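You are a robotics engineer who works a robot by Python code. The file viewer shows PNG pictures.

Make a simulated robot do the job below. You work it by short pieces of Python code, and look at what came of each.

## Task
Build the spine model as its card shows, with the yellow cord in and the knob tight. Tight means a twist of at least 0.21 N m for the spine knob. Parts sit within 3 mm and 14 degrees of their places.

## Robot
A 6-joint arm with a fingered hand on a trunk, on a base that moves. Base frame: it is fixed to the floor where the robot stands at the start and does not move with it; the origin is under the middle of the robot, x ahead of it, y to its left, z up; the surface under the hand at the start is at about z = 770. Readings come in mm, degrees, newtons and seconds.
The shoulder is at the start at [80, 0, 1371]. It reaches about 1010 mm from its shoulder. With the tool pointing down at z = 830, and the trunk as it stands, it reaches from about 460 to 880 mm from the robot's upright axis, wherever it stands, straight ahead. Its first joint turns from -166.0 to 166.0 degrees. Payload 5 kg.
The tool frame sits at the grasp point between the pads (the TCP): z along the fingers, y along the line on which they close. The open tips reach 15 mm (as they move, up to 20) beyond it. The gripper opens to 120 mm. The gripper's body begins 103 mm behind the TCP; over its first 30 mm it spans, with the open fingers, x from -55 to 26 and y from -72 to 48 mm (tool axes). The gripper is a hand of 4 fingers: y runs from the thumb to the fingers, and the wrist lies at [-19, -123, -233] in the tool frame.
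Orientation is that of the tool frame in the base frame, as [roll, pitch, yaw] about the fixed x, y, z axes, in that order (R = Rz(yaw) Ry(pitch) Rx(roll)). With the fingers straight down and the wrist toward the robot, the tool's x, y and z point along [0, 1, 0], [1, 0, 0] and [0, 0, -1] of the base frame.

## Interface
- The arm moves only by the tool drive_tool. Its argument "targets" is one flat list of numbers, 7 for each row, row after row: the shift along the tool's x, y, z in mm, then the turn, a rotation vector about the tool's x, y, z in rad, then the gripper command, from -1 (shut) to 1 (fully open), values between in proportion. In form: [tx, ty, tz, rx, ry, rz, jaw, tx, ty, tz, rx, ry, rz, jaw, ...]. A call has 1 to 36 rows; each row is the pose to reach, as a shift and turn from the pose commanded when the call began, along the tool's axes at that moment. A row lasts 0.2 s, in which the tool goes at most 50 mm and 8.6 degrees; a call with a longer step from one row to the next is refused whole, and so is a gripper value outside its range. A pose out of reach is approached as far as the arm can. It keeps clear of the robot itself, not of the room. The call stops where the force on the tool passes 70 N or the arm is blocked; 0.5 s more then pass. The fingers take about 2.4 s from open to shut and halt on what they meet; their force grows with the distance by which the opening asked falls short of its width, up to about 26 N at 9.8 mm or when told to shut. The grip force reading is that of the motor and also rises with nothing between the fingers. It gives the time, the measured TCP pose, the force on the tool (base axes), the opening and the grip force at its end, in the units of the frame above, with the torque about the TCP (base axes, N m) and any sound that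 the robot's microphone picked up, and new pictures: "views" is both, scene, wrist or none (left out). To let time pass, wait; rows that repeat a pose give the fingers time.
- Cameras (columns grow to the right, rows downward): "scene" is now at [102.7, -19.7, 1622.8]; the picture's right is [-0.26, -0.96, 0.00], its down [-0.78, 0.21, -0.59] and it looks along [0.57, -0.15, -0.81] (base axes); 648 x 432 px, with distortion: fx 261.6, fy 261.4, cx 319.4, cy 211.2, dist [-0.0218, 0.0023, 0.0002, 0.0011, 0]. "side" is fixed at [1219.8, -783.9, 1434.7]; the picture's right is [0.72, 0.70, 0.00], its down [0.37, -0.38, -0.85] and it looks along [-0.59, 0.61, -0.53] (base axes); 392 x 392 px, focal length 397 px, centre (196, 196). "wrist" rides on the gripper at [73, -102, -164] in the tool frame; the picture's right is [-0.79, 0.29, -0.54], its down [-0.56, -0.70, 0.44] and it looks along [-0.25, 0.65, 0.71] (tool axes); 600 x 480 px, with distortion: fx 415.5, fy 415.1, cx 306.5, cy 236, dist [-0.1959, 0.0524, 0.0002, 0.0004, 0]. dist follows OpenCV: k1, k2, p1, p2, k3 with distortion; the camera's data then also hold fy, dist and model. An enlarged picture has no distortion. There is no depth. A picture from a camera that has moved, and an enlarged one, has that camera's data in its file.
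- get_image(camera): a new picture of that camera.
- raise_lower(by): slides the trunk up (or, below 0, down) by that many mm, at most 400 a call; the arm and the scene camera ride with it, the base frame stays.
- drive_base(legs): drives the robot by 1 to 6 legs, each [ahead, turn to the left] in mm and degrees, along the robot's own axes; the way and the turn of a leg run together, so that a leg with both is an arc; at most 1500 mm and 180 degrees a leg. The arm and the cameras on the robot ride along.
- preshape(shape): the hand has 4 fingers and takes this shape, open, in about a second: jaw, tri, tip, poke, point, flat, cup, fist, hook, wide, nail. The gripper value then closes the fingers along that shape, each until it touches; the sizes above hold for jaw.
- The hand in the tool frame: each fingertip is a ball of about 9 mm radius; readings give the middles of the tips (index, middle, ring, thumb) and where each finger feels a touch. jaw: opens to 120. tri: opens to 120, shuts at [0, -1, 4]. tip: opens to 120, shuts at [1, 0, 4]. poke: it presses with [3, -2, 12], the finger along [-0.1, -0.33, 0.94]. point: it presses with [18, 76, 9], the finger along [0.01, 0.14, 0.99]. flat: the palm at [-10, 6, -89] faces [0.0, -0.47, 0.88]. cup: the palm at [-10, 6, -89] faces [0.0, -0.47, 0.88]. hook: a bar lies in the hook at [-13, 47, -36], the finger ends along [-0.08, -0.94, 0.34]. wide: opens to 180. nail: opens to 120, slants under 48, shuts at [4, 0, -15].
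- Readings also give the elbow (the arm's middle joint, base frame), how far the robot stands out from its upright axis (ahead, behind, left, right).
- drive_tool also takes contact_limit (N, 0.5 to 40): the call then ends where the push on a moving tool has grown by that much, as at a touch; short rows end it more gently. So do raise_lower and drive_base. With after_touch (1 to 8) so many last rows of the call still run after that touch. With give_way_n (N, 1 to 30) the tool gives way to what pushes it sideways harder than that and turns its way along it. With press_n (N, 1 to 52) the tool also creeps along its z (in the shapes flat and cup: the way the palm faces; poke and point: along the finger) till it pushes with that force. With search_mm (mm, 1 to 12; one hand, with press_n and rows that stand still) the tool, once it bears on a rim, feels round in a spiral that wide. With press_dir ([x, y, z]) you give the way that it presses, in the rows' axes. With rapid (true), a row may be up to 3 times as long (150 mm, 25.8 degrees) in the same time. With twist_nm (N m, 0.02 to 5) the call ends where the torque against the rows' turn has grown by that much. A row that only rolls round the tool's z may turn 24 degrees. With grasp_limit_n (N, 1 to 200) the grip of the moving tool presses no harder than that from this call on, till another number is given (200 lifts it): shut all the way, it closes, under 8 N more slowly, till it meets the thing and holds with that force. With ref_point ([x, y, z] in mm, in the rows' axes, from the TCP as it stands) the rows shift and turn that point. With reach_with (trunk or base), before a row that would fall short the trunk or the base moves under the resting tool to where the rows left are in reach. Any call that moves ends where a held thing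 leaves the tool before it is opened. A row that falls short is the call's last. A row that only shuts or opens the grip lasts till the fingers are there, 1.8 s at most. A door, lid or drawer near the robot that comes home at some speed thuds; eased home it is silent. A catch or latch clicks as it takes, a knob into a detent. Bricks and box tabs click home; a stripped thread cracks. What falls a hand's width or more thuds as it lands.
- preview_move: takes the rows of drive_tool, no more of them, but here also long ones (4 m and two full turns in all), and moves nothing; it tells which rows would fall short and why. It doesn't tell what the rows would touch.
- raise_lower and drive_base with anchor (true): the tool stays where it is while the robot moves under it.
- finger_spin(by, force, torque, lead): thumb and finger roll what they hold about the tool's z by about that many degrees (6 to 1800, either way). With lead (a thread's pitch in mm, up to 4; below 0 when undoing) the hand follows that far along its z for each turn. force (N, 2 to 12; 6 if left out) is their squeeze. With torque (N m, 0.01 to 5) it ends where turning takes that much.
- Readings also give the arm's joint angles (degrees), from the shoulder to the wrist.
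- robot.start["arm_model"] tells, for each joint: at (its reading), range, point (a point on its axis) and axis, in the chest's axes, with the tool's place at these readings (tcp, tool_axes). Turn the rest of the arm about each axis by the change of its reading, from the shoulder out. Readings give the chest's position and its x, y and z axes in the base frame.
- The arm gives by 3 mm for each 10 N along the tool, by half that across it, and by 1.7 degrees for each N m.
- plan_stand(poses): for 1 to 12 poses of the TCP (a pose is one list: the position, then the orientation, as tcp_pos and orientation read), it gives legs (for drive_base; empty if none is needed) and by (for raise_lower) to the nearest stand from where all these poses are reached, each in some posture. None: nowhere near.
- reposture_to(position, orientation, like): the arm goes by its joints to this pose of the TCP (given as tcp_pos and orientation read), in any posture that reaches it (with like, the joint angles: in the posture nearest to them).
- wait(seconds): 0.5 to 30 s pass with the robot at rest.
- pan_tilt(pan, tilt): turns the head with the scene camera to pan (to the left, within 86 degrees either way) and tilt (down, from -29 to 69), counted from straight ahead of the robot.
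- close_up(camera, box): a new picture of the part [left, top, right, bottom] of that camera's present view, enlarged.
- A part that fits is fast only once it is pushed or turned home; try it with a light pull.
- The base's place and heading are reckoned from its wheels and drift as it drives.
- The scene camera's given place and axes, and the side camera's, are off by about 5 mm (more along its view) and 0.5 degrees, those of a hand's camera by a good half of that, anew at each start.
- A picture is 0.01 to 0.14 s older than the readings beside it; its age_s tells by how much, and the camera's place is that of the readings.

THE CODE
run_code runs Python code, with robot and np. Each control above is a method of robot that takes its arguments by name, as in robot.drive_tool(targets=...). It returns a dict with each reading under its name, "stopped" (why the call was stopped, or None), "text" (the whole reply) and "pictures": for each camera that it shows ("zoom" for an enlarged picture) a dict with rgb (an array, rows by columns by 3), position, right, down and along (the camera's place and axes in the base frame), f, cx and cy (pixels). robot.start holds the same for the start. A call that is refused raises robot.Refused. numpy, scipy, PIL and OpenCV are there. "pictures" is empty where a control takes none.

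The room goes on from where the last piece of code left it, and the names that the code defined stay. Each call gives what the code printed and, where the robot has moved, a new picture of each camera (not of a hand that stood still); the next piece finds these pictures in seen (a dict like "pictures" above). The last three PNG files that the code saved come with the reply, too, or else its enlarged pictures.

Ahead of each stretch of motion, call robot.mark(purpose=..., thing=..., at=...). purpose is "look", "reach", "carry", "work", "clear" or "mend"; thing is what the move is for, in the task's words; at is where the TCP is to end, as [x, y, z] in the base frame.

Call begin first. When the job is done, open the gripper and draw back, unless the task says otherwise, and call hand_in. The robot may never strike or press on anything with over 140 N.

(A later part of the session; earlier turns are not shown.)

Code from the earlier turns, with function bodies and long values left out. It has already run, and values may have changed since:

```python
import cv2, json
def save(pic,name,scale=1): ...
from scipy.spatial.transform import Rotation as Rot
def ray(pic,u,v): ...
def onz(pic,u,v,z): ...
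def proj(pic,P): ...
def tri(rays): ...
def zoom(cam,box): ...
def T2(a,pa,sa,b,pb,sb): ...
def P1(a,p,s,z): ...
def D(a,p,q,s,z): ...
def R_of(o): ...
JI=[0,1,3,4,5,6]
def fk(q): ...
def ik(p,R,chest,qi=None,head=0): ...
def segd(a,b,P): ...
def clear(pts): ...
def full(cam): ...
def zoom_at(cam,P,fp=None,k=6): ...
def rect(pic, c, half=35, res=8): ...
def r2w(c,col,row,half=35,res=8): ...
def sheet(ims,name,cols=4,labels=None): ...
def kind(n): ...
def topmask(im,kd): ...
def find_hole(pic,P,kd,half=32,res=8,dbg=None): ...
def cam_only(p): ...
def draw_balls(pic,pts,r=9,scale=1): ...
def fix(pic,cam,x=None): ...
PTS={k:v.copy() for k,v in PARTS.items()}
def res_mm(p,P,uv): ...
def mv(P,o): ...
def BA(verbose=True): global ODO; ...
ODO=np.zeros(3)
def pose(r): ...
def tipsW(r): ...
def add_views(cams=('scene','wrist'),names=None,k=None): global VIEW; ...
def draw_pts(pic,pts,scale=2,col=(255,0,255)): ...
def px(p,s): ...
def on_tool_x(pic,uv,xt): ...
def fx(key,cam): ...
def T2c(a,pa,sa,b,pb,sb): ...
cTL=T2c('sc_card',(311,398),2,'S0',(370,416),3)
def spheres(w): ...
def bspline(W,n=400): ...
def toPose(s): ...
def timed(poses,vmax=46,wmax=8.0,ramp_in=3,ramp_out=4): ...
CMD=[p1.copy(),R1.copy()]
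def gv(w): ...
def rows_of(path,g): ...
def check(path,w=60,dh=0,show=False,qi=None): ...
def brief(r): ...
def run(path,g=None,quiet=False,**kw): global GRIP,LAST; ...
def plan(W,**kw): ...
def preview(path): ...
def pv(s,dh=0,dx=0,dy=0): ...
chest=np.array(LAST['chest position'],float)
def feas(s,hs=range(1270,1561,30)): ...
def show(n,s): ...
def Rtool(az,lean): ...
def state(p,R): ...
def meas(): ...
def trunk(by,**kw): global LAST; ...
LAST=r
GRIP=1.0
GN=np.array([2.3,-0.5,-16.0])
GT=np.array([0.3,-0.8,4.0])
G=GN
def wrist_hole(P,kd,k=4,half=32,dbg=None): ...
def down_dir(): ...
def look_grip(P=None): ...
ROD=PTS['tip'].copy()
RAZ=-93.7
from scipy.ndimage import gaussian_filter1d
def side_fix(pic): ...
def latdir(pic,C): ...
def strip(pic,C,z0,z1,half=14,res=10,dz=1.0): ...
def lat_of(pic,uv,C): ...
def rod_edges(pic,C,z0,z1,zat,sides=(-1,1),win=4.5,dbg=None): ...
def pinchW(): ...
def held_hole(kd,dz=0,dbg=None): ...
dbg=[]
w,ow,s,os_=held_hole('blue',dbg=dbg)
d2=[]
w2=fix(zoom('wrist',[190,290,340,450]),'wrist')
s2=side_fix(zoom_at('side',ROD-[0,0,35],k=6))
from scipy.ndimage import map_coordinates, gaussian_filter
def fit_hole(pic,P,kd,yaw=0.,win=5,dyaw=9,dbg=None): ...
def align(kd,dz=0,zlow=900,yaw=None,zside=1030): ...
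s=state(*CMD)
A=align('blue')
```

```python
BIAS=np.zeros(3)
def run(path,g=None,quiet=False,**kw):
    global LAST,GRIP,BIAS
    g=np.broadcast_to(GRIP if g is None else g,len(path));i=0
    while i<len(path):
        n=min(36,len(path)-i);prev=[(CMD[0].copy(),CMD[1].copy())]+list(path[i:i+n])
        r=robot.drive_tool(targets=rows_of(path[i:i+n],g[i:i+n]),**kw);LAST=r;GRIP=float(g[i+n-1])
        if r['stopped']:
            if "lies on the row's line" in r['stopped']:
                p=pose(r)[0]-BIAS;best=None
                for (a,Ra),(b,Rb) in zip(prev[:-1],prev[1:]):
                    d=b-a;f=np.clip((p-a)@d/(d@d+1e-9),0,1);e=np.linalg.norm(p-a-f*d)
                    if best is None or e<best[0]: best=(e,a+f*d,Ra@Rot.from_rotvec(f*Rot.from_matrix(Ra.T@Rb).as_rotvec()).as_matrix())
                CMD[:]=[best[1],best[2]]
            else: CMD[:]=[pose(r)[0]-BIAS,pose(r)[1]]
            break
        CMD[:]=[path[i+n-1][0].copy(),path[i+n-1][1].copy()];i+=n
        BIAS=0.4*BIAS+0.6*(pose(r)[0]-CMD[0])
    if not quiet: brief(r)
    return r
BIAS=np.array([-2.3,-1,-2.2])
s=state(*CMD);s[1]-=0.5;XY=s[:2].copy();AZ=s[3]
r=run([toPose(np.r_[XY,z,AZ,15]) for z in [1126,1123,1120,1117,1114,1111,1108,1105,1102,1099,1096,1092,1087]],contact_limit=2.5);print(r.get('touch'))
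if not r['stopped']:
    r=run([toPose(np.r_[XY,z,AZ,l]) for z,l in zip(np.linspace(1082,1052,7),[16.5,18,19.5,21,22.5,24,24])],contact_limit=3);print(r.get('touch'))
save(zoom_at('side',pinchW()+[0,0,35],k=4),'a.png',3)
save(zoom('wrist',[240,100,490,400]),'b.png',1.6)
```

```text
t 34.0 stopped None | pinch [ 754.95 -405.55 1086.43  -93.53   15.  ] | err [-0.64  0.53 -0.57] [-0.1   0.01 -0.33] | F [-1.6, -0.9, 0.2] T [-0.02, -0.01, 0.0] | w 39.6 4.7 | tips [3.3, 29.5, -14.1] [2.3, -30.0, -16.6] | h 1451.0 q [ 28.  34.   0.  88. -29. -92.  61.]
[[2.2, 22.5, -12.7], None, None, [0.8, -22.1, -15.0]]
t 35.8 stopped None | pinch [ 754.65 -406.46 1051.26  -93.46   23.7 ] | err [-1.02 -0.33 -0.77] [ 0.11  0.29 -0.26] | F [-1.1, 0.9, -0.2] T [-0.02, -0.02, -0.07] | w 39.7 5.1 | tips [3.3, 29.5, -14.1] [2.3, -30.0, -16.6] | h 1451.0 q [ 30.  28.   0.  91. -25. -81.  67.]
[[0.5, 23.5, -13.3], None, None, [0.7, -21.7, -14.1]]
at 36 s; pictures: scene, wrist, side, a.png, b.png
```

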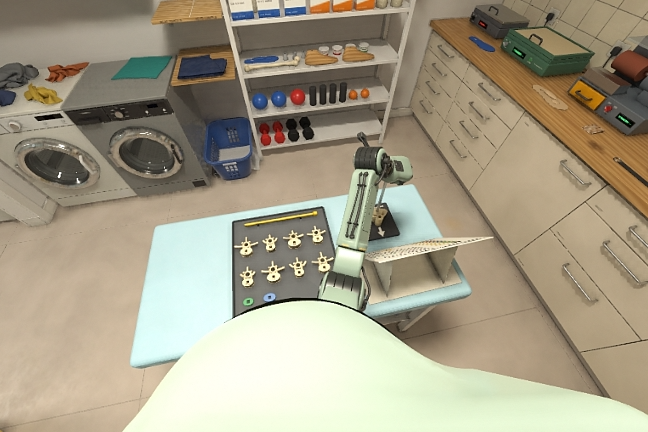

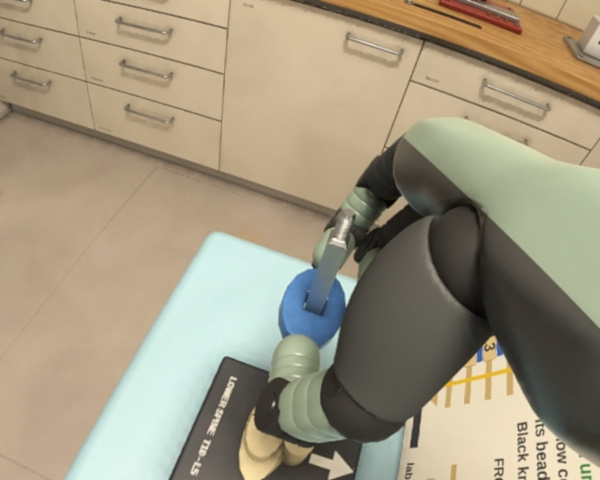

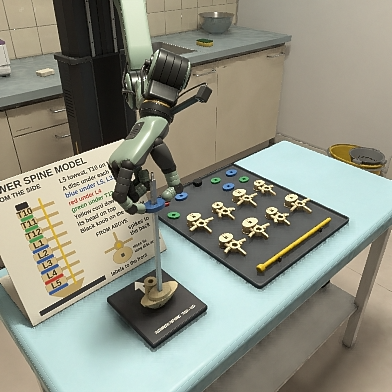

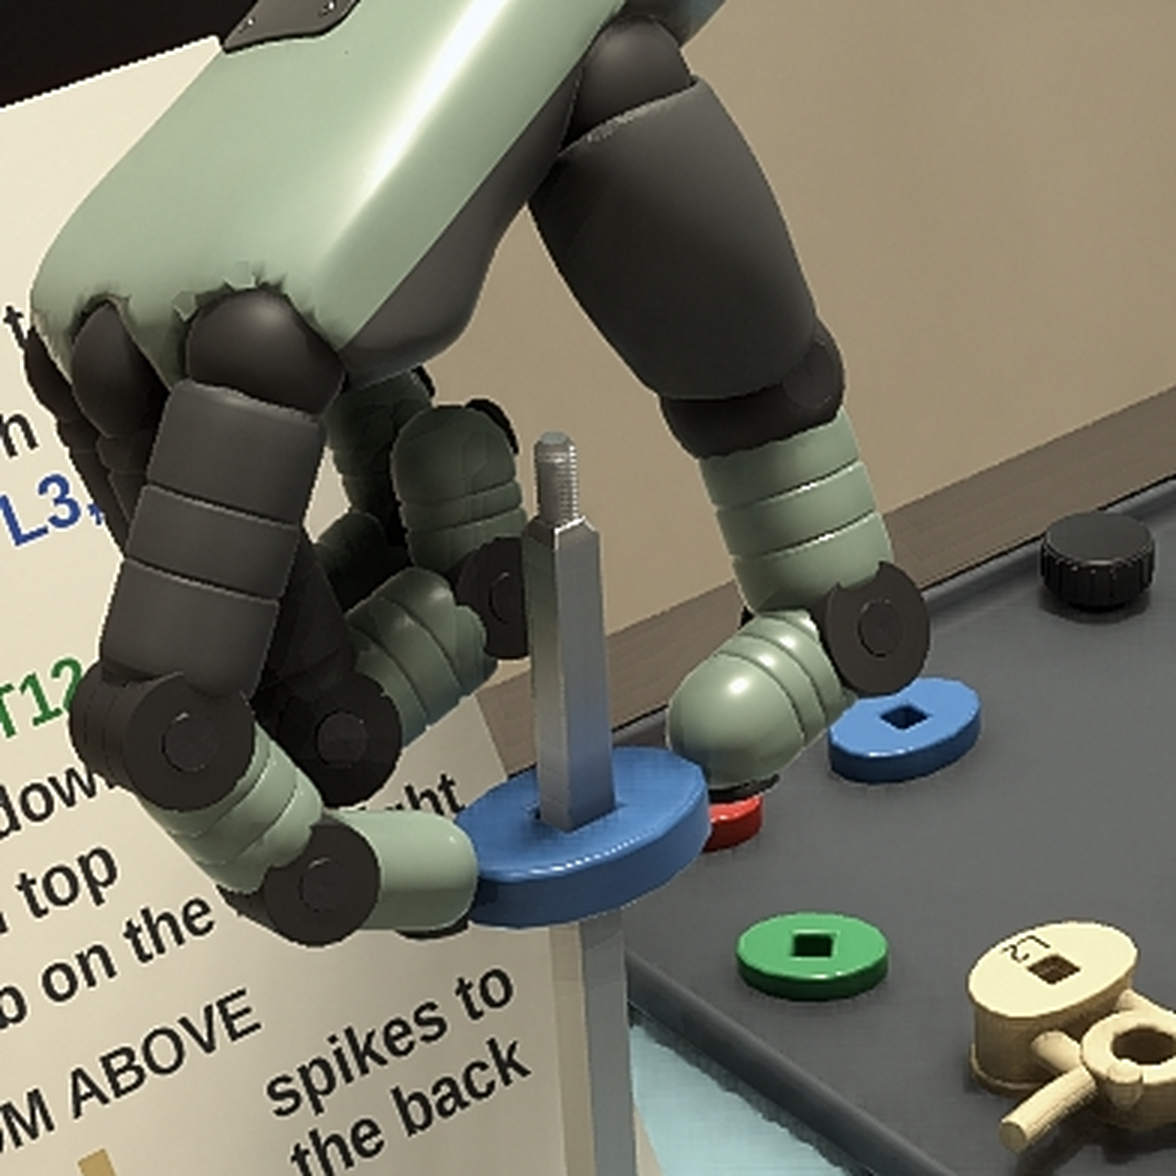

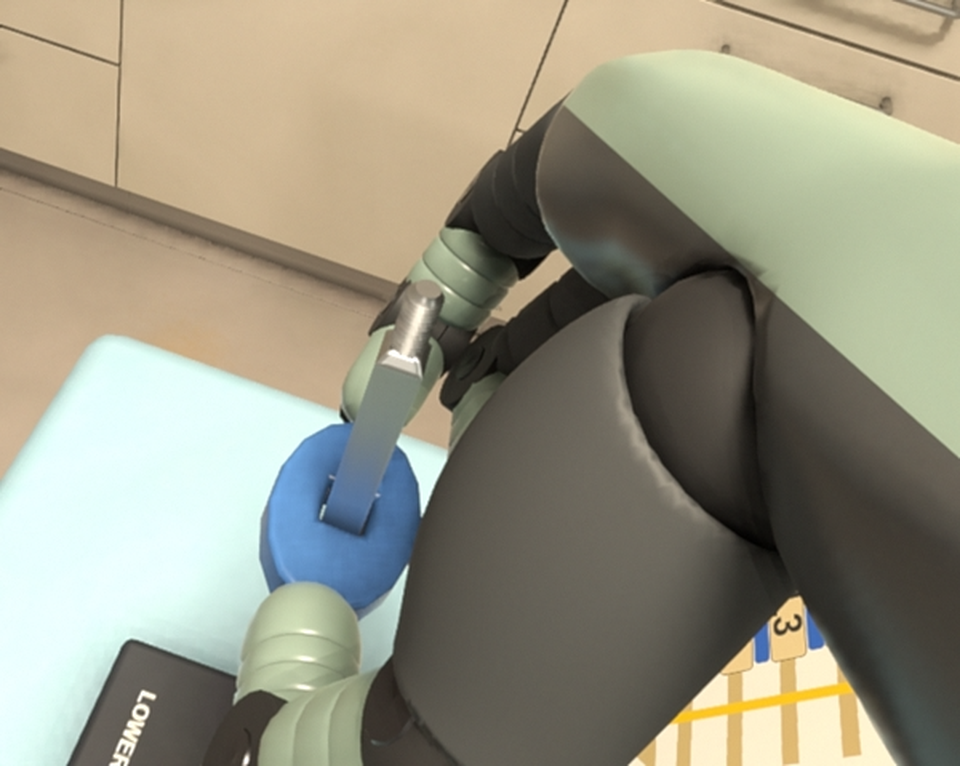

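```python
XY=XY+[-0.6,0]
T=check([toPose(np.r_[XY,z,AZ,24]) for z in (1000,950,900,860,842)],w=44,show=True)
r=run([toPose(np.r_[XY,z,AZ,24]) for z in np.arange(1047,989,-5)],contact_limit=3)
if not r['stopped']:
    r=run(plan([np.r_[XY,900,AZ,24]],vmax=20,ramp_in=2,ramp_out=2));print(r.get('touch'),r['elbow'])
save(zoom_at('side',pinchW()+[0,0,0],k=4),'a.png',2)
save(zoom_at('scene',cTL,k=4),'b.png',1.5)
```

```text
[ 755. -406. 1000.] [ 30.  25.  86. -26. -74.  70.] [  0.  86. -74. 128. 183.  -1. 972.]
[ 755. -406.  950.] [ 30.  24.  79. -27. -67.  74.] [  0.  79. -67. 111. 156.  -1. 922.]
[ 755. -406.  900.] [ 30.  24.  72. -29. -60.  78.] [  0.  72. -60.  96. 132.  -1. 872.]
[ 755. -406.  860.] [ 30.  24.  64. -31. -54.  83.] [  0.  64. -54.  87. 112.  -1. 832.]
[ 755. -406.  842.] [ 30.  25.  60. -32. -51.  85.] [  0.  60. -51.  85. 103.  -1. 814.]
rows 5 ikerr 0.0 j4min 60 j6min -74 armaxis-card 85 hand-card 103 hand-rod -1 lowest 814
t 38.7 stopped None | pinch [ 755.45 -406.44  993.15  -93.5    23.7 ] | err [ 0.38 -0.33  1.13] [ 0.02  0.3  -0.3 ] | F [-0.4, 0.1, -0.2] T [0.01, -0.02, 0.0] | w 39.7 5.1 | tips [3.3, 29.5, -14.1] [2.3, -30.0, -16.6] | h 1451.0 q [ 30.  25.   0.  85. -26. -73.  71.]
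t 40.4 stopped None | pinch [ 754.05 -407.44  898.85  -93.5    23.7 ] | err [-1.02 -1.33 -1.17] [ 0.02  0.3  -0.3 ] | F [-0.2, 1.0, -0.8] T [0.04, 0.0, -0.02] | w 39.6 5.2 | tips [3.3, 29.5, -14.1] [3.2, -30.2, -17.3] | h 1451.0 q [ 30.  24.   0.  72. -29. -60.  78.]
[[1.0, 24.0, -12.7], None, None, [0.7, -21.9, -13.6]] [358.0, -102.0, 1089.3]
at 40 s; pictures: scene, wrist, side, a.png, b.png
```

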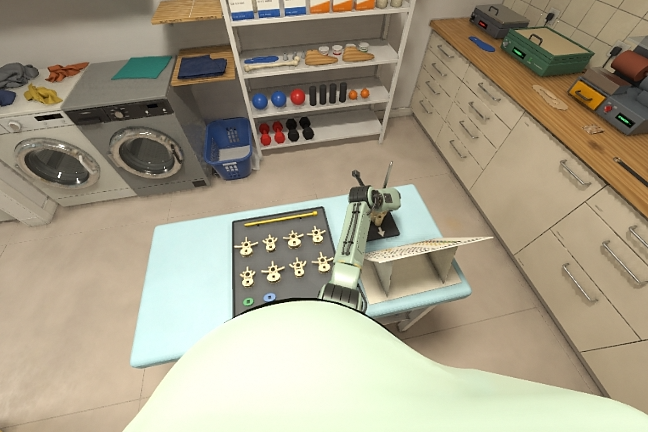

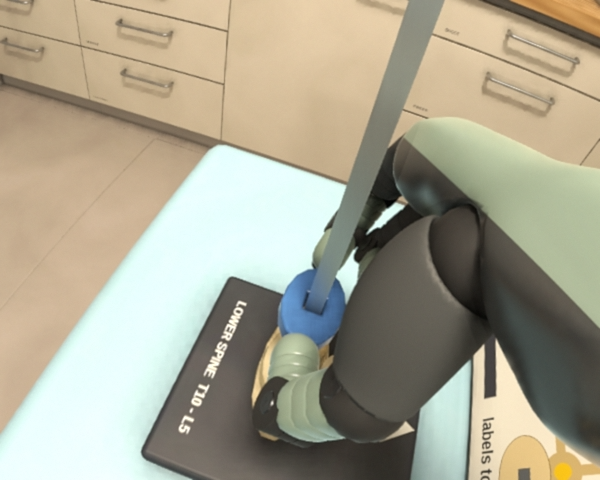

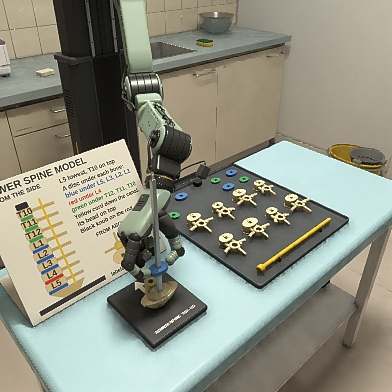

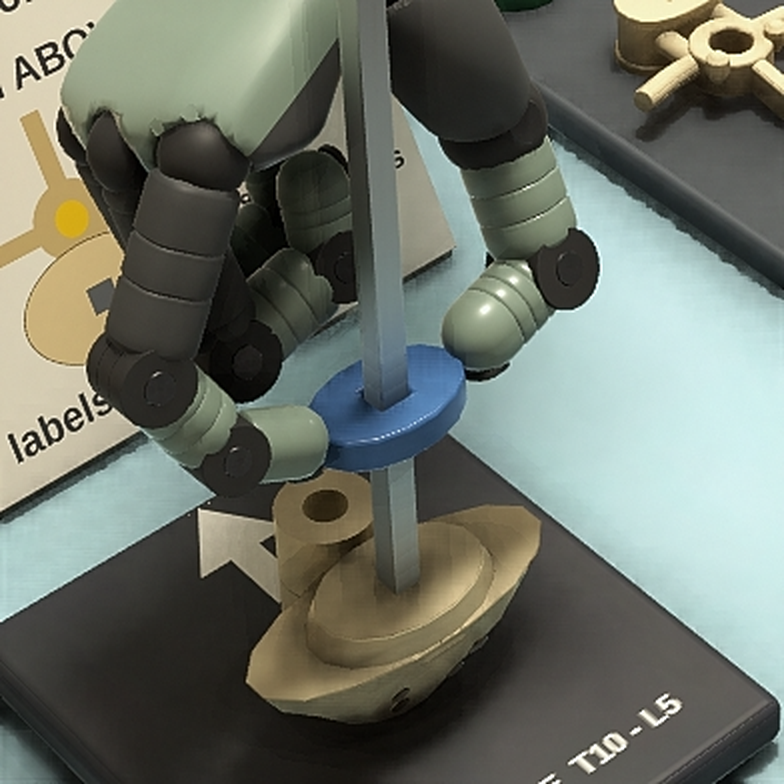

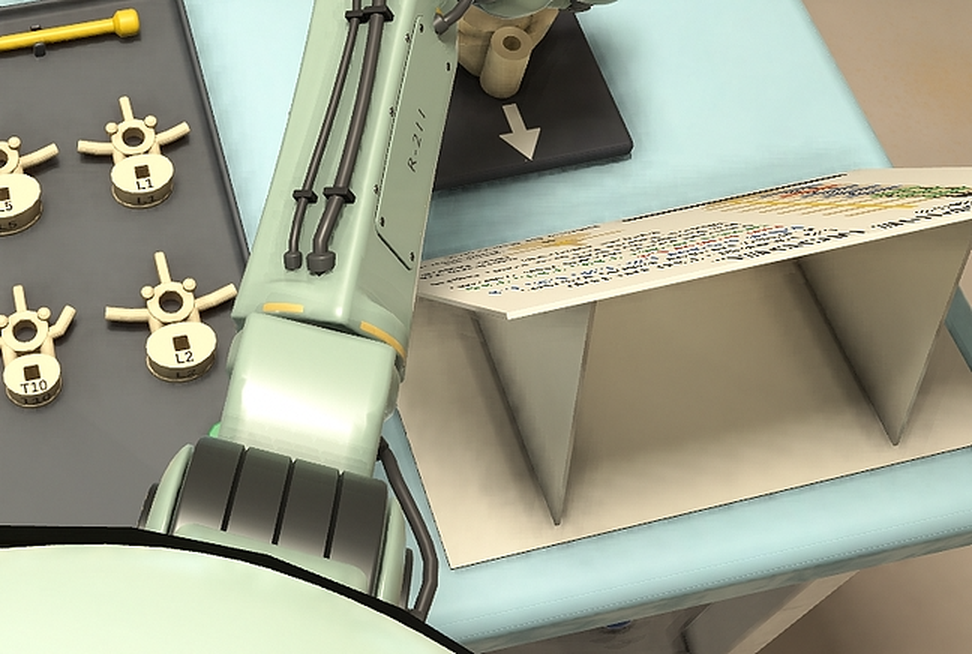

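```python
r=run([toPose(np.r_[XY,z,AZ,24]) for z in list(np.arange(895,851,-5))+[852,850,848,846.5,845,844,843,842,841,840]],contact_limit=2.5);print(r.get('touch'))
save(zoom_at('side',pinchW()+[0,0,0],k=6),'a.png',2)
robot.mark(purpose='clear',thing='blue disc under L5',at=[715.,-400.,880.])
s=state(*CMD)
r=run([toPose(s)],gv(50));print(r.get('touch'))
save(zoom_at('side',pinchW()+[0,0,0],k=6),'b.png',2)
```

```text
t 44.2 stopped stopped in row 16: the force on the tool changed by as much as was asked; the commanded pose now lies on the row's line, as far along as the tool got | pinch [ 755.07 -406.03  843.83  -93.5    24.  ] | err [ 0.08  0.07 -0.58] [-0.   0.  -0.3] | F [-0.5, -0.3, 0.5] T [-0.05, -0.01, 0.03] | w 40.6 3.3 | tips [2.7, 29.4, -14.9] [3.2, -30.2, -17.3] | h 1451.0 q [ 30.  25.   0.  60. -32. -52.  85.]
[[0.9, 23.1, -12.1], None, None, [1.1, -22.1, -13.7]]
t 45.7 stopped None | pinch [ 755.07 -405.94  843.13  -93.4    24.  ] | err [ 0.08  0.17 -1.28] [-0.   0.  -0.2] | F [-0.9, 0.4, -0.4] T [-0.02, 0.03, -0.01] | w 49.6 0.1 | tips [2.7, 34.8, -12.8] [1.9, -34.9, -15.9] | h 1451.0 q [ 30.  25.   0.  60. -32. -52.  85.]
None
at 46 s; pictures: scene, wrist, side, a.png, b.png
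```

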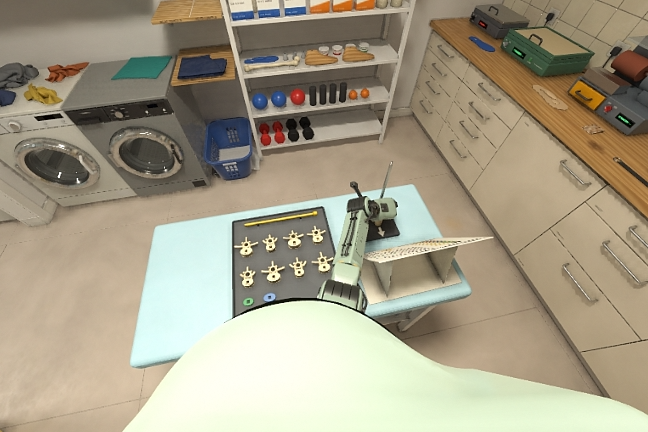

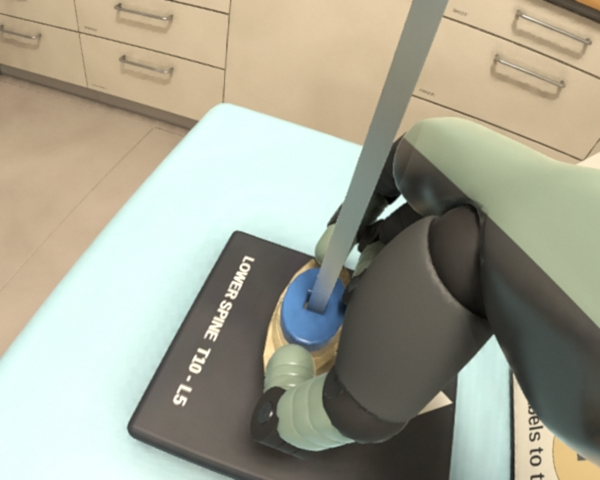

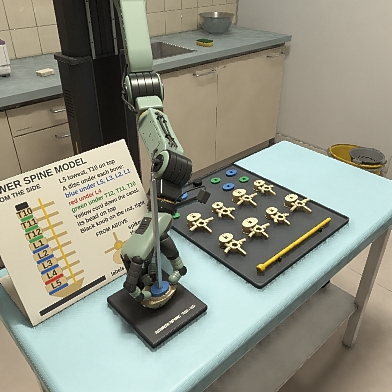

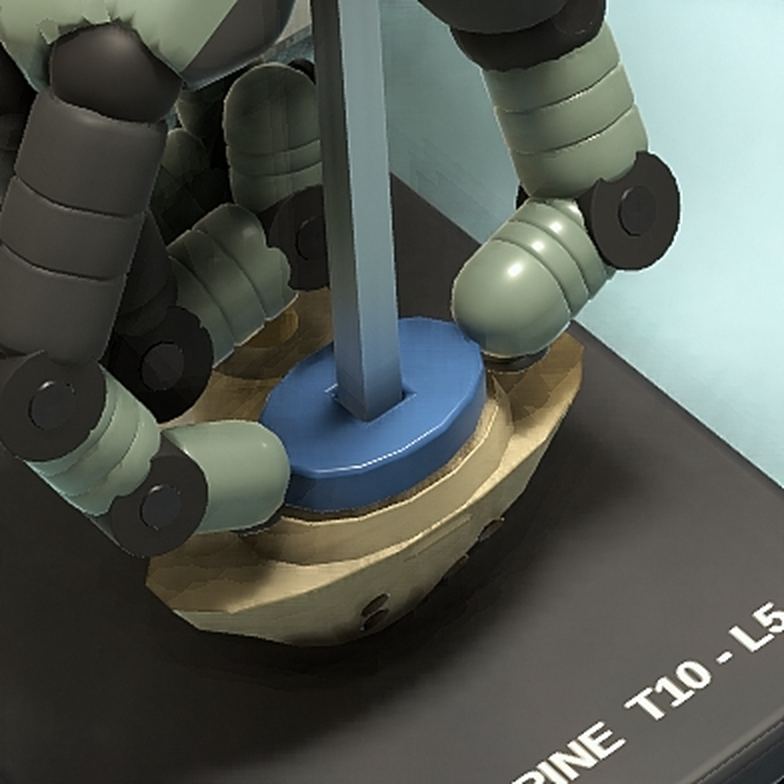

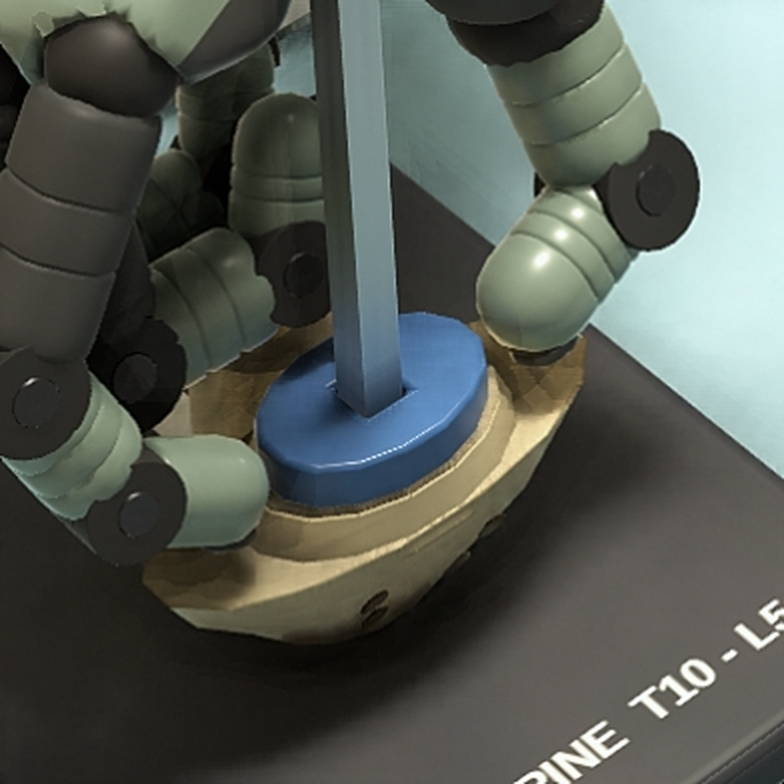

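```python
def spheres(w):
    h=w/2+9;zt=G[2]
    return np.array([(1,h,zt,9),(2,h+(5 if zt>0 else 17),-20,11),(5,max(50,h+8),-42,15),(12,45,-85,15),(-13,42,-34,13),(-35,30,-39,13),(-12,7,-30,13),(-34,0,-38,13),(-35,40,-80,16),
      (1,-h,zt,10),(0,-h-(4 if zt>0 else 17),-22,11),(0,-max(48,h),-50,16),(0,-55,-90,22),(5,20,-100,21),(-35,20,-100,24),(5,-20,-120,21),(-35,-20,-120,24),(-19,-60,-155,45),(-19,-90,-190,48),(-19,-123,-233,62),(73,-102,-164,30),(30,-100,-185,22)],float)
b=PTS['L5'];h=LAST['chest position'][2]
for hh in (1310,1325,1340):
    for z in (792,817):
        G=GT;q,e,pts=ik(*toPose(np.r_[b[:2],z,83,23]),np.array([chest[0],chest[1],hh]),qi=np.array([20,40,0,40,35,-100,-90.]));print(hh,z,q[JI].round(0),round(e,1))
G=GN
s=state(*CMD)
path1=plan([s+[-4,0,22,0,0],s+[-50,0,45,0,0],[690,-300,920,-70,20],[680,-170,930,-10,12]])
check(path1,w=50);preview(path1)
```

```text
1310 792 [  17.   44.   45.   38. -113.  -84.] 0.0
1310 817 [  17.   45.   46.   39. -115.  -82.] 7.3
1325 792 [  17.   45.   41.   37. -111.  -86.] 0.0
1325 817 [  17.   44.   47.   38. -115.  -83.] 0.0
1340 792 [  17.   46.   36.   36. -108.  -88.] 0.0
1340 817 [  17.   44.   43.   38. -112.  -85.] 0.0
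rows 15 ikerr 0.0 j4min 64 j6min -77 armaxis-card 80 hand-card 56 hand-rod 2 lowest 844
every row is in reach
fingertips at the last pose, as now bent (base frame): [[713.0, -176.0, 928.0], [671.0, -190.0, 966.0], [662.0, -212.0, 971.0], [646.0, -164.0, 928.0]]
at 46 s; pictures: scene, wrist, side
```

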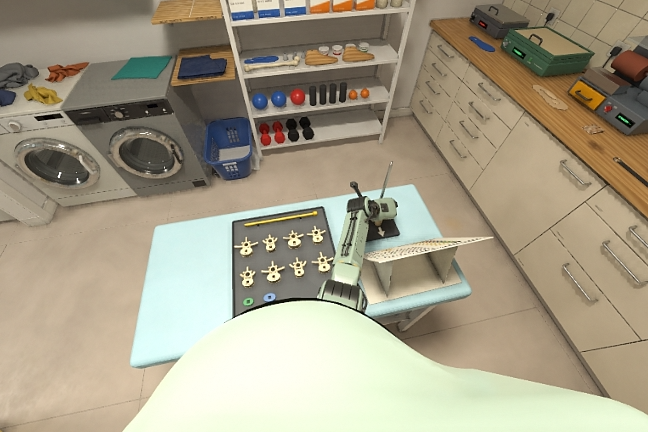

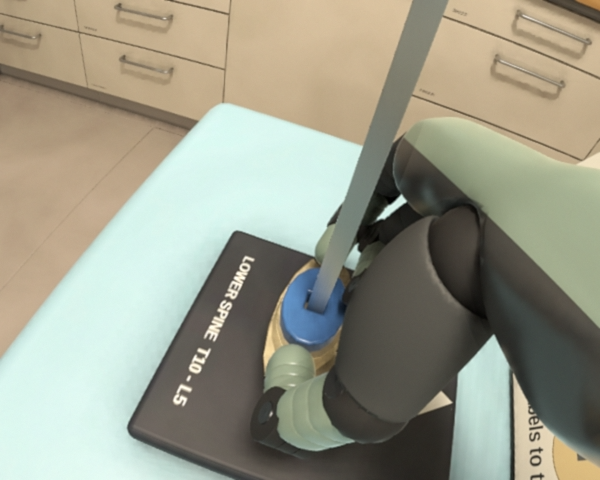

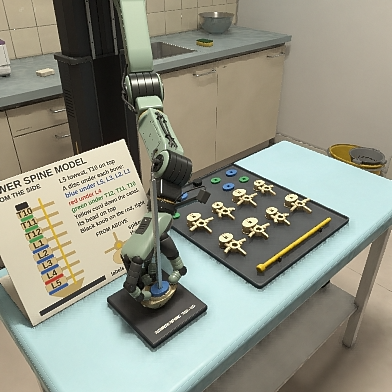

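```python
def setG(g):
    global G
    G=g
def to_state(s_other,Gother):
    # the state, in terms of the present pinch point, that puts pinch point Gother at s_other
    R=Rtool(s_other[3],s_other[4]);return np.r_[s_other[:3]-R@Gother+R@G,s_other[3:]]
def shape(n):
    global LAST,GRIP
    r=robot.preshape(shape=n);LAST=r;GRIP=1.0;setG(GT if n!='nail' else GN)
def ok(path):
    t=robot.preview_move(targets=rows_of(path[:36],GRIP))['text'].split('\n')[0]
    if not t.startswith('every'): print(t)
    return t.startswith('every')
AZB=84.5;HB=1335;dh=HB-LAST['chest position'][2]
hov=np.r_[b[:2],822-dh,AZB,23];e=to_state(hov,GT)
path=plan([s+[-4,0,22,0,0],s+[-50,0,45,0,0],[690,-300,920,-70,20],[690,-130,940,10,12],e+[-8,-5,0,-25,-6],e])
T=check(path,w=50)
if ok(path) and T[:,3].min()>75:
    robot.mark(purpose='reach',thing='bone L5',at=[float(b[0]),float(b[1]),796.])
    r=run(path);shape('tip');r=trunk(dh)
    path=plan([np.r_[b[:2],811,AZB,23]],vmax=2.5,ramp_in=1,ramp_out=1)
    r=run(path,gv(68))
    o=wrist_hole(PTS['L5'],'bone');print(o,state(*CMD))
    look_grip()
```

```text
rows 27 ikerr 0.0 j4min 44 j6min -114 armaxis-card 79 hand-card 57 hand-rod 2 lowest 844
t 51.6 stopped None | pinch [723.04 -50.15 956.7   84.38  23.1 ] | err [-0.26 -1.24 -0.49] [-0.17  0.12 -0.12] | F [0.3, -0.2, 0.0] T [-0.04, 0.01, 0.02] | w 49.6 0.0 | tips [2.7, 34.8, -12.8] [1.9, -34.9, -15.9] | h 1451.0 q [  16.   45.    0.   44.   37. -114.  -85.]
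t 54.5 stopped None | pinch [716.69 -50.   821.82  84.28  23.1 ] | err [-0.66 -1.94  1.41] [-0.17  0.12 -0.22] | F [0.8, 0.0, 0.2] T [-0.02, -0.03, -0.04] | w 111.8 0.0 | tips [0.6, 66.1, 3.5] [1.1, -69.9, 1.9] | h 1333.4 q [  17.   45.    0.   45.   37. -114.  -85.]
t 56.2 stopped None | pinch [714.49 -49.9  813.62  84.28  23.1 ] | err [-2.86 -1.84  2.61] [-0.17  0.12 -0.22] | F [0.0, 0.3, 0.2] T [-0.01, 0.01, -0.02] | w 72.1 0.0 | tips [-0.2, 45.3, 4.8] [0.1, -44.4, 4.1] | h 1333.4 q [  17.   45.    0.   43.   37. -113.  -86.]
{'P': array([718.72, -51.29, 803.85]), 'yaw': np.float64(-3.599926398682996), 'size': np.float64(9.465359237814363), 'uv': array([305.12, 255.89])} [717.36 -48.05 811.    84.5   23.  ]
at 56 s; pictures: scene, wrist, side, a.png, b.png
```

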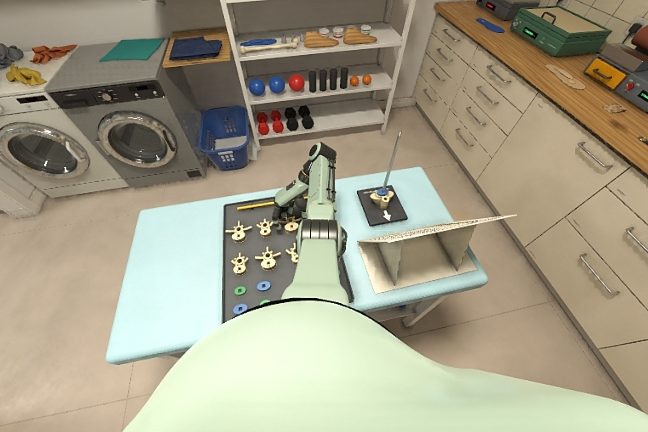

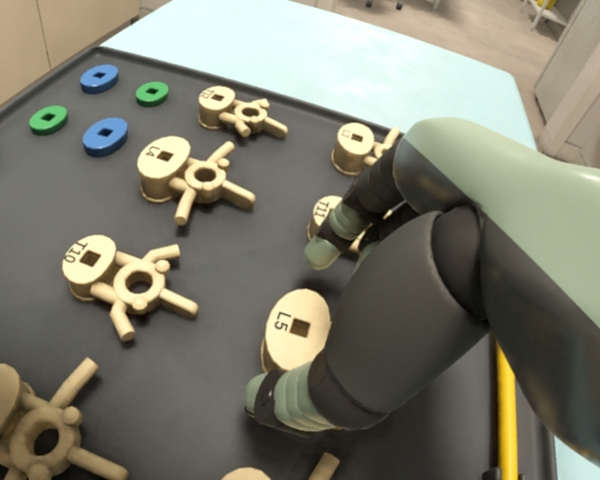

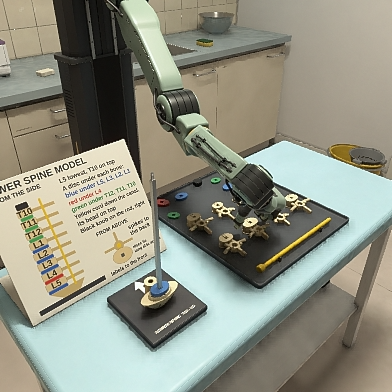

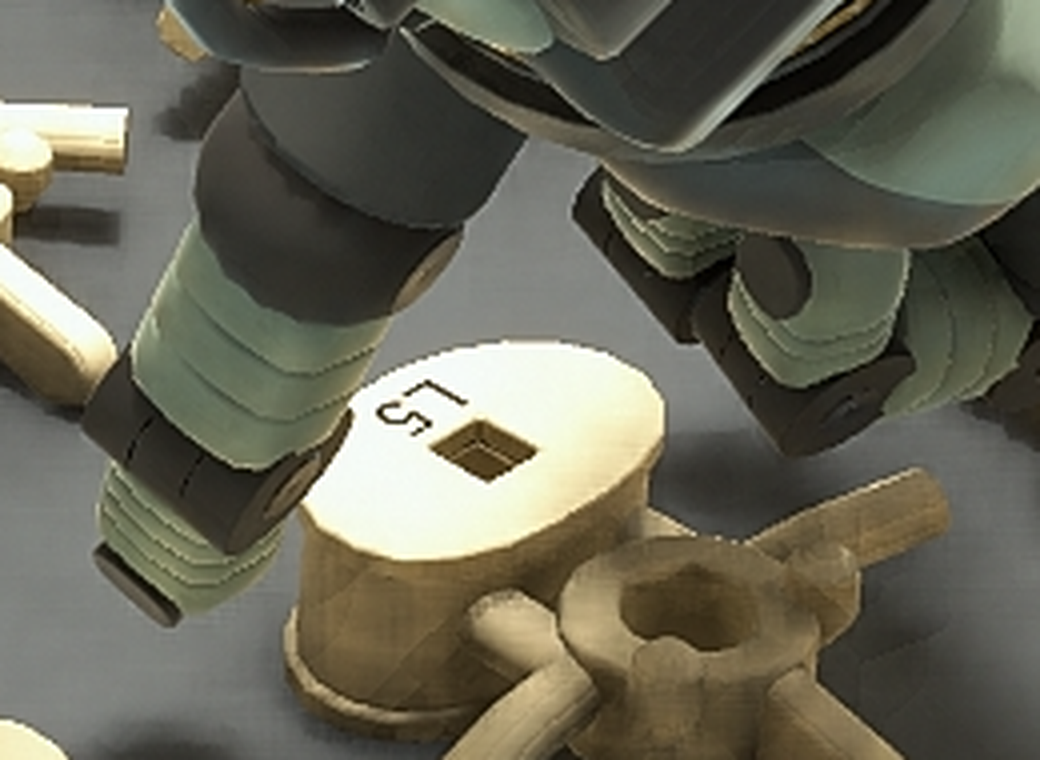

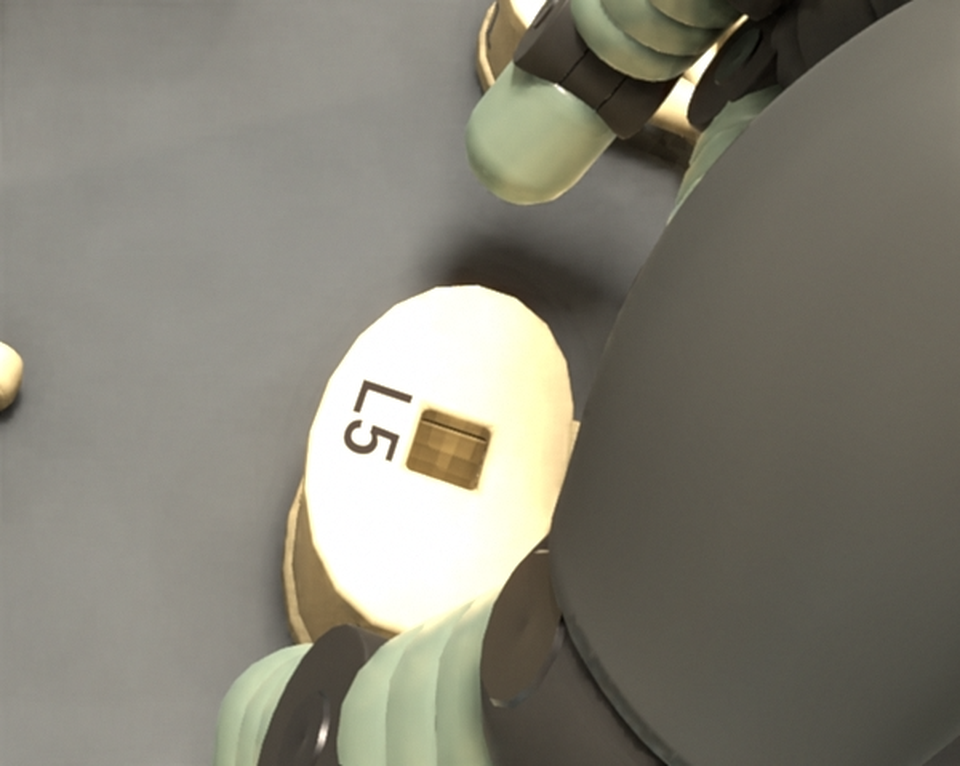

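```python
CAMS=[]
def camsample(fp,r):
    p,R=pose(r);CAMS.append((R.T@(fp['position']-p),R.T@np.c_[fp['right'],fp['down'],fp['along']]))
camsample(robot.start['pictures']['wrist'],robot.start);camsample(full('wrist'),LAST)
for a,B in CAMS: print(a,np.degrees(Rot.from_matrix(B@CAMS[0][1].T).as_rotvec()),B.T.round(4).tolist())
def virt(pic):
    B=Rot.from_matrix([c[1] for c in CAMS]).mean().as_matrix();p=dict(pic)
    p['position']=CMD[0]+CMD[1]@np.array([73,-102,-164.]);p['right'],p['down'],p['along']=(CMD[1]@B).T
    return fix(p,'wrist')
def wrist_hole(P,kd,yaw=-3.5,k=4,win=6):
    z=virt(zoom_at('wrist',P,virt(full('wrist')),k));dbg=[]
    o=fit_hole(z,np.array(P,float),kd,yaw=yaw,win=win,dbg=dbg);o['img']=dbg[0];return o
ims=[]
for n in ['L5','L4','T10','T12','L3','b3']:
    o=wrist_hole(PTS[n],kind(n));print(n,o['P']-PTS[n],round(o['yaw'],1),o['size']);ims.append(o['img'])
sheet(ims,'a.png',3)
```

```text
[  74.22 -103.42 -164.42] [0. 0. 0.] [[-0.7887, 0.289, -0.5427], [-0.5616, -0.6977, 0.4446], [-0.2502, 0.6554, 0.7128]]
[  72.5  -102.06 -162.57] [0.18 0.02 0.1 ] [[-0.7892, 0.2894, -0.5415], [-0.5604, -0.7002, 0.4426], [-0.251, 0.6528, 0.7147]]
L5 [ 4.33 -1.6   0.  ] -3.5 [9.2 9.2]
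L4 [ 5.95 -3.83  0.  ] -3.5 [8.9 9. ]
T10 [-2.81 -1.01  0.  ] -4.7 [9.4 9.8]
T12 [ 5.23 -4.5   0.  ] -3.5 [8.5 9. ]
L3 [ 3.42 -2.94  0.  ] -3.5 [8.6 9.2]
b3 [ 6.47 -4.24  0.  ] -1.5 [10.1 10.5]
at 56 s; pictures: a.png
```

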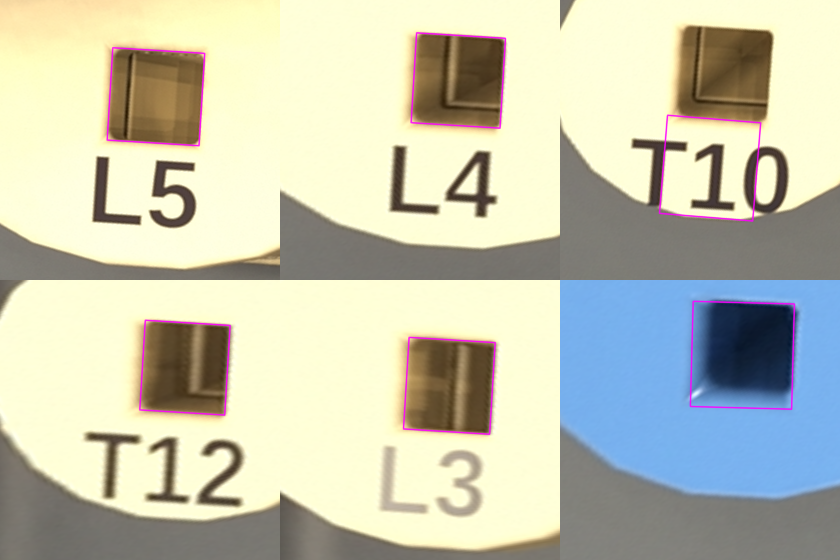

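```python
import inspect
def fit_hole(pic,P,kd,yaw=0.,win=5,dyaw=9,dbg=None):
    half,res=16,10;im=rect(pic,P,half,res);f=np.sqrt(im.astype(float)+10);n=im.shape[0];c0=(n-1)/2
    gx=gaussian_filter(f,(1.8,1.8,0),order=(0,1,0));gy=gaussian_filter(f,(1.8,1.8,0),order=(1,0,0))
    def grad(nx,ny):
        g=gx*nx+gy*ny
        return np.maximum(g.mean(2),0) if kd=='bone' else np.linalg.norm(g,axis=2)
    hs=(4.65 if kd=='bone' else 5.1)*res;best=None;t=np.linspace(-.75,.75,11)*hs
    gr=np.arange(-win*res,win*res+1,2.);CX,CY=np.meshgrid(c0+gr,c0+gr)
    for a in np.radians(-(yaw+np.arange(-dyaw,dyaw+.1,1.5))):
        sc=0
        for k in range(4):
            nx,ny=np.cos(a+k*np.pi/2),np.sin(a+k*np.pi/2);g=cv2.dilate(grad(nx,ny),np.ones((3,3) if kd=='bone' else (5,5)))
            sc=sc+np.mean([np.log(map_coordinates(g,[CY+hs*ny+tt*nx,CX+hs*nx-tt*ny],order=1)+.02) for tt in t],axis=0)
        i=np.unravel_index(sc.argmax(),sc.shape)
        if best is None or sc[i]>best[0]: best=(sc[i],CX[i],CY[i],a)
    sc,cx,cy,a=best
    for it in range(2):
        e=[];rot=[]
        for k in range(4):
            nx,ny=np.cos(a+k*np.pi/2),np.sin(a+k*np.pi/2);g=grad(nx,ny);rr=np.arange(hs+(8 if kd=='bone' else 14),hs-10,-.25);ee=[]
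            for tt in (np.linspace(-.75,-.05,8)*hs,np.linspace(.05,.75,8)*hs):
                pr=np.mean([map_coordinates(g,[cy+rr*ny+q*nx,cx+rr*nx-q*ny],order=1) for q in tt],axis=0)
                thr=pr.max()*(.7 if kd=='bone' else .3)
                pk=[j for j in range(1,len(pr)-1) if pr[j]>=pr[j-1] and pr[j]>=pr[j+1] and pr[j]>thr]
                ee.append(rr[pk[0]] if pk else hs)
            e.append(np.mean(ee));rot.append(-(ee[1]-ee[0])/(.8*hs))
        cx+=((e[0]-e[2])*np.cos(a)-(e[1]-e[3])*np.sin(a))/2;cy+=((e[0]-e[2])*np.sin(a)+(e[1]-e[3])*np.cos(a))/2;a+=np.median(rot)
    W=r2w(P,cx,cy,half,res);sz=((e[0]+e[2])/res,(e[1]+e[3])/res)
    if dbg is not None:
        v=im.copy();cv2.polylines(v,[np.int32(cv2.boxPoints(((cx,cy),(sz[0]*res,sz[1]*res),np.degrees(a)))*16)],True,(255,0,255),1,cv2.LINE_AA,4);dbg.append(v)
    return dict(P=W,yaw=-np.degrees(a),size=np.round(sz,1),uv=proj(pic,W)[0],score=sc)
o=wrist_hole(PTS['L5']-[0,0,2.3],'bone');print(o['P'],o['yaw'])
xy=o['P'][:2]
path=[toPose(np.r_[xy-[1.5,0],807,AZB,23])]+[toPose(np.r_[xy,z,AZB+.7,23]) for z in (802,797,793,790.5)]
r=run(path,gv(66),contact_limit=3)
if not r['stopped']:
    robot.mark(purpose='carry',thing='bone L5',at=[float(ROD[0]),float(ROD[1]),860.])
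    r=run([(CMD[0].copy(),CMD[1].copy())],-1,grasp_limit_n=8);print(r.get('touch'),r['fingertips'])
look_grip()
```

```text
[721.85 -48.34 801.55] -3.69252614083697
t 57.6 stopped None | pinch [720.79 -49.52 792.62  84.88  23.2 ] | err [-1.05 -1.18  2.11] [-0.17  0.22 -0.32] | F [-0.1, 0.1, 0.6] T [0.0, 0.0, 0.02] | w 66.9 0.1 | tips [-0.6, 42.2, 4.5] [-0.2, -43.4, 3.7] | h 1333.4 q [  16.   48.    0.   32.   35. -107.  -91.]
t 59.3 stopped None | pinch [720.39 -49.62 792.22  84.88  23.2 ] | err [-1.45 -1.28  1.71] [-0.17  0.22 -0.32] | F [-0.2, -0.2, 0.5] T [0.02, -0.01, -0.01] | w 44.3 7.9 | tips [1.1, 29.1, 4.9] [0.1, -33.9, 3.1] | h 1333.4 q [  16.   48.    0.   32.   35. -107.  -90.]
[[2.6, 22.8, 4.8], None, None, [1.1, -26.5, 4.1]] [[1.1, 29.1, 4.9], [-11.1, -4.0, -61.5], [-31.9, -8.3, -70.3], [0.1, -33.9, 3.1]]
at 59 s; pictures: scene, wrist, side, a.png, b.png
```

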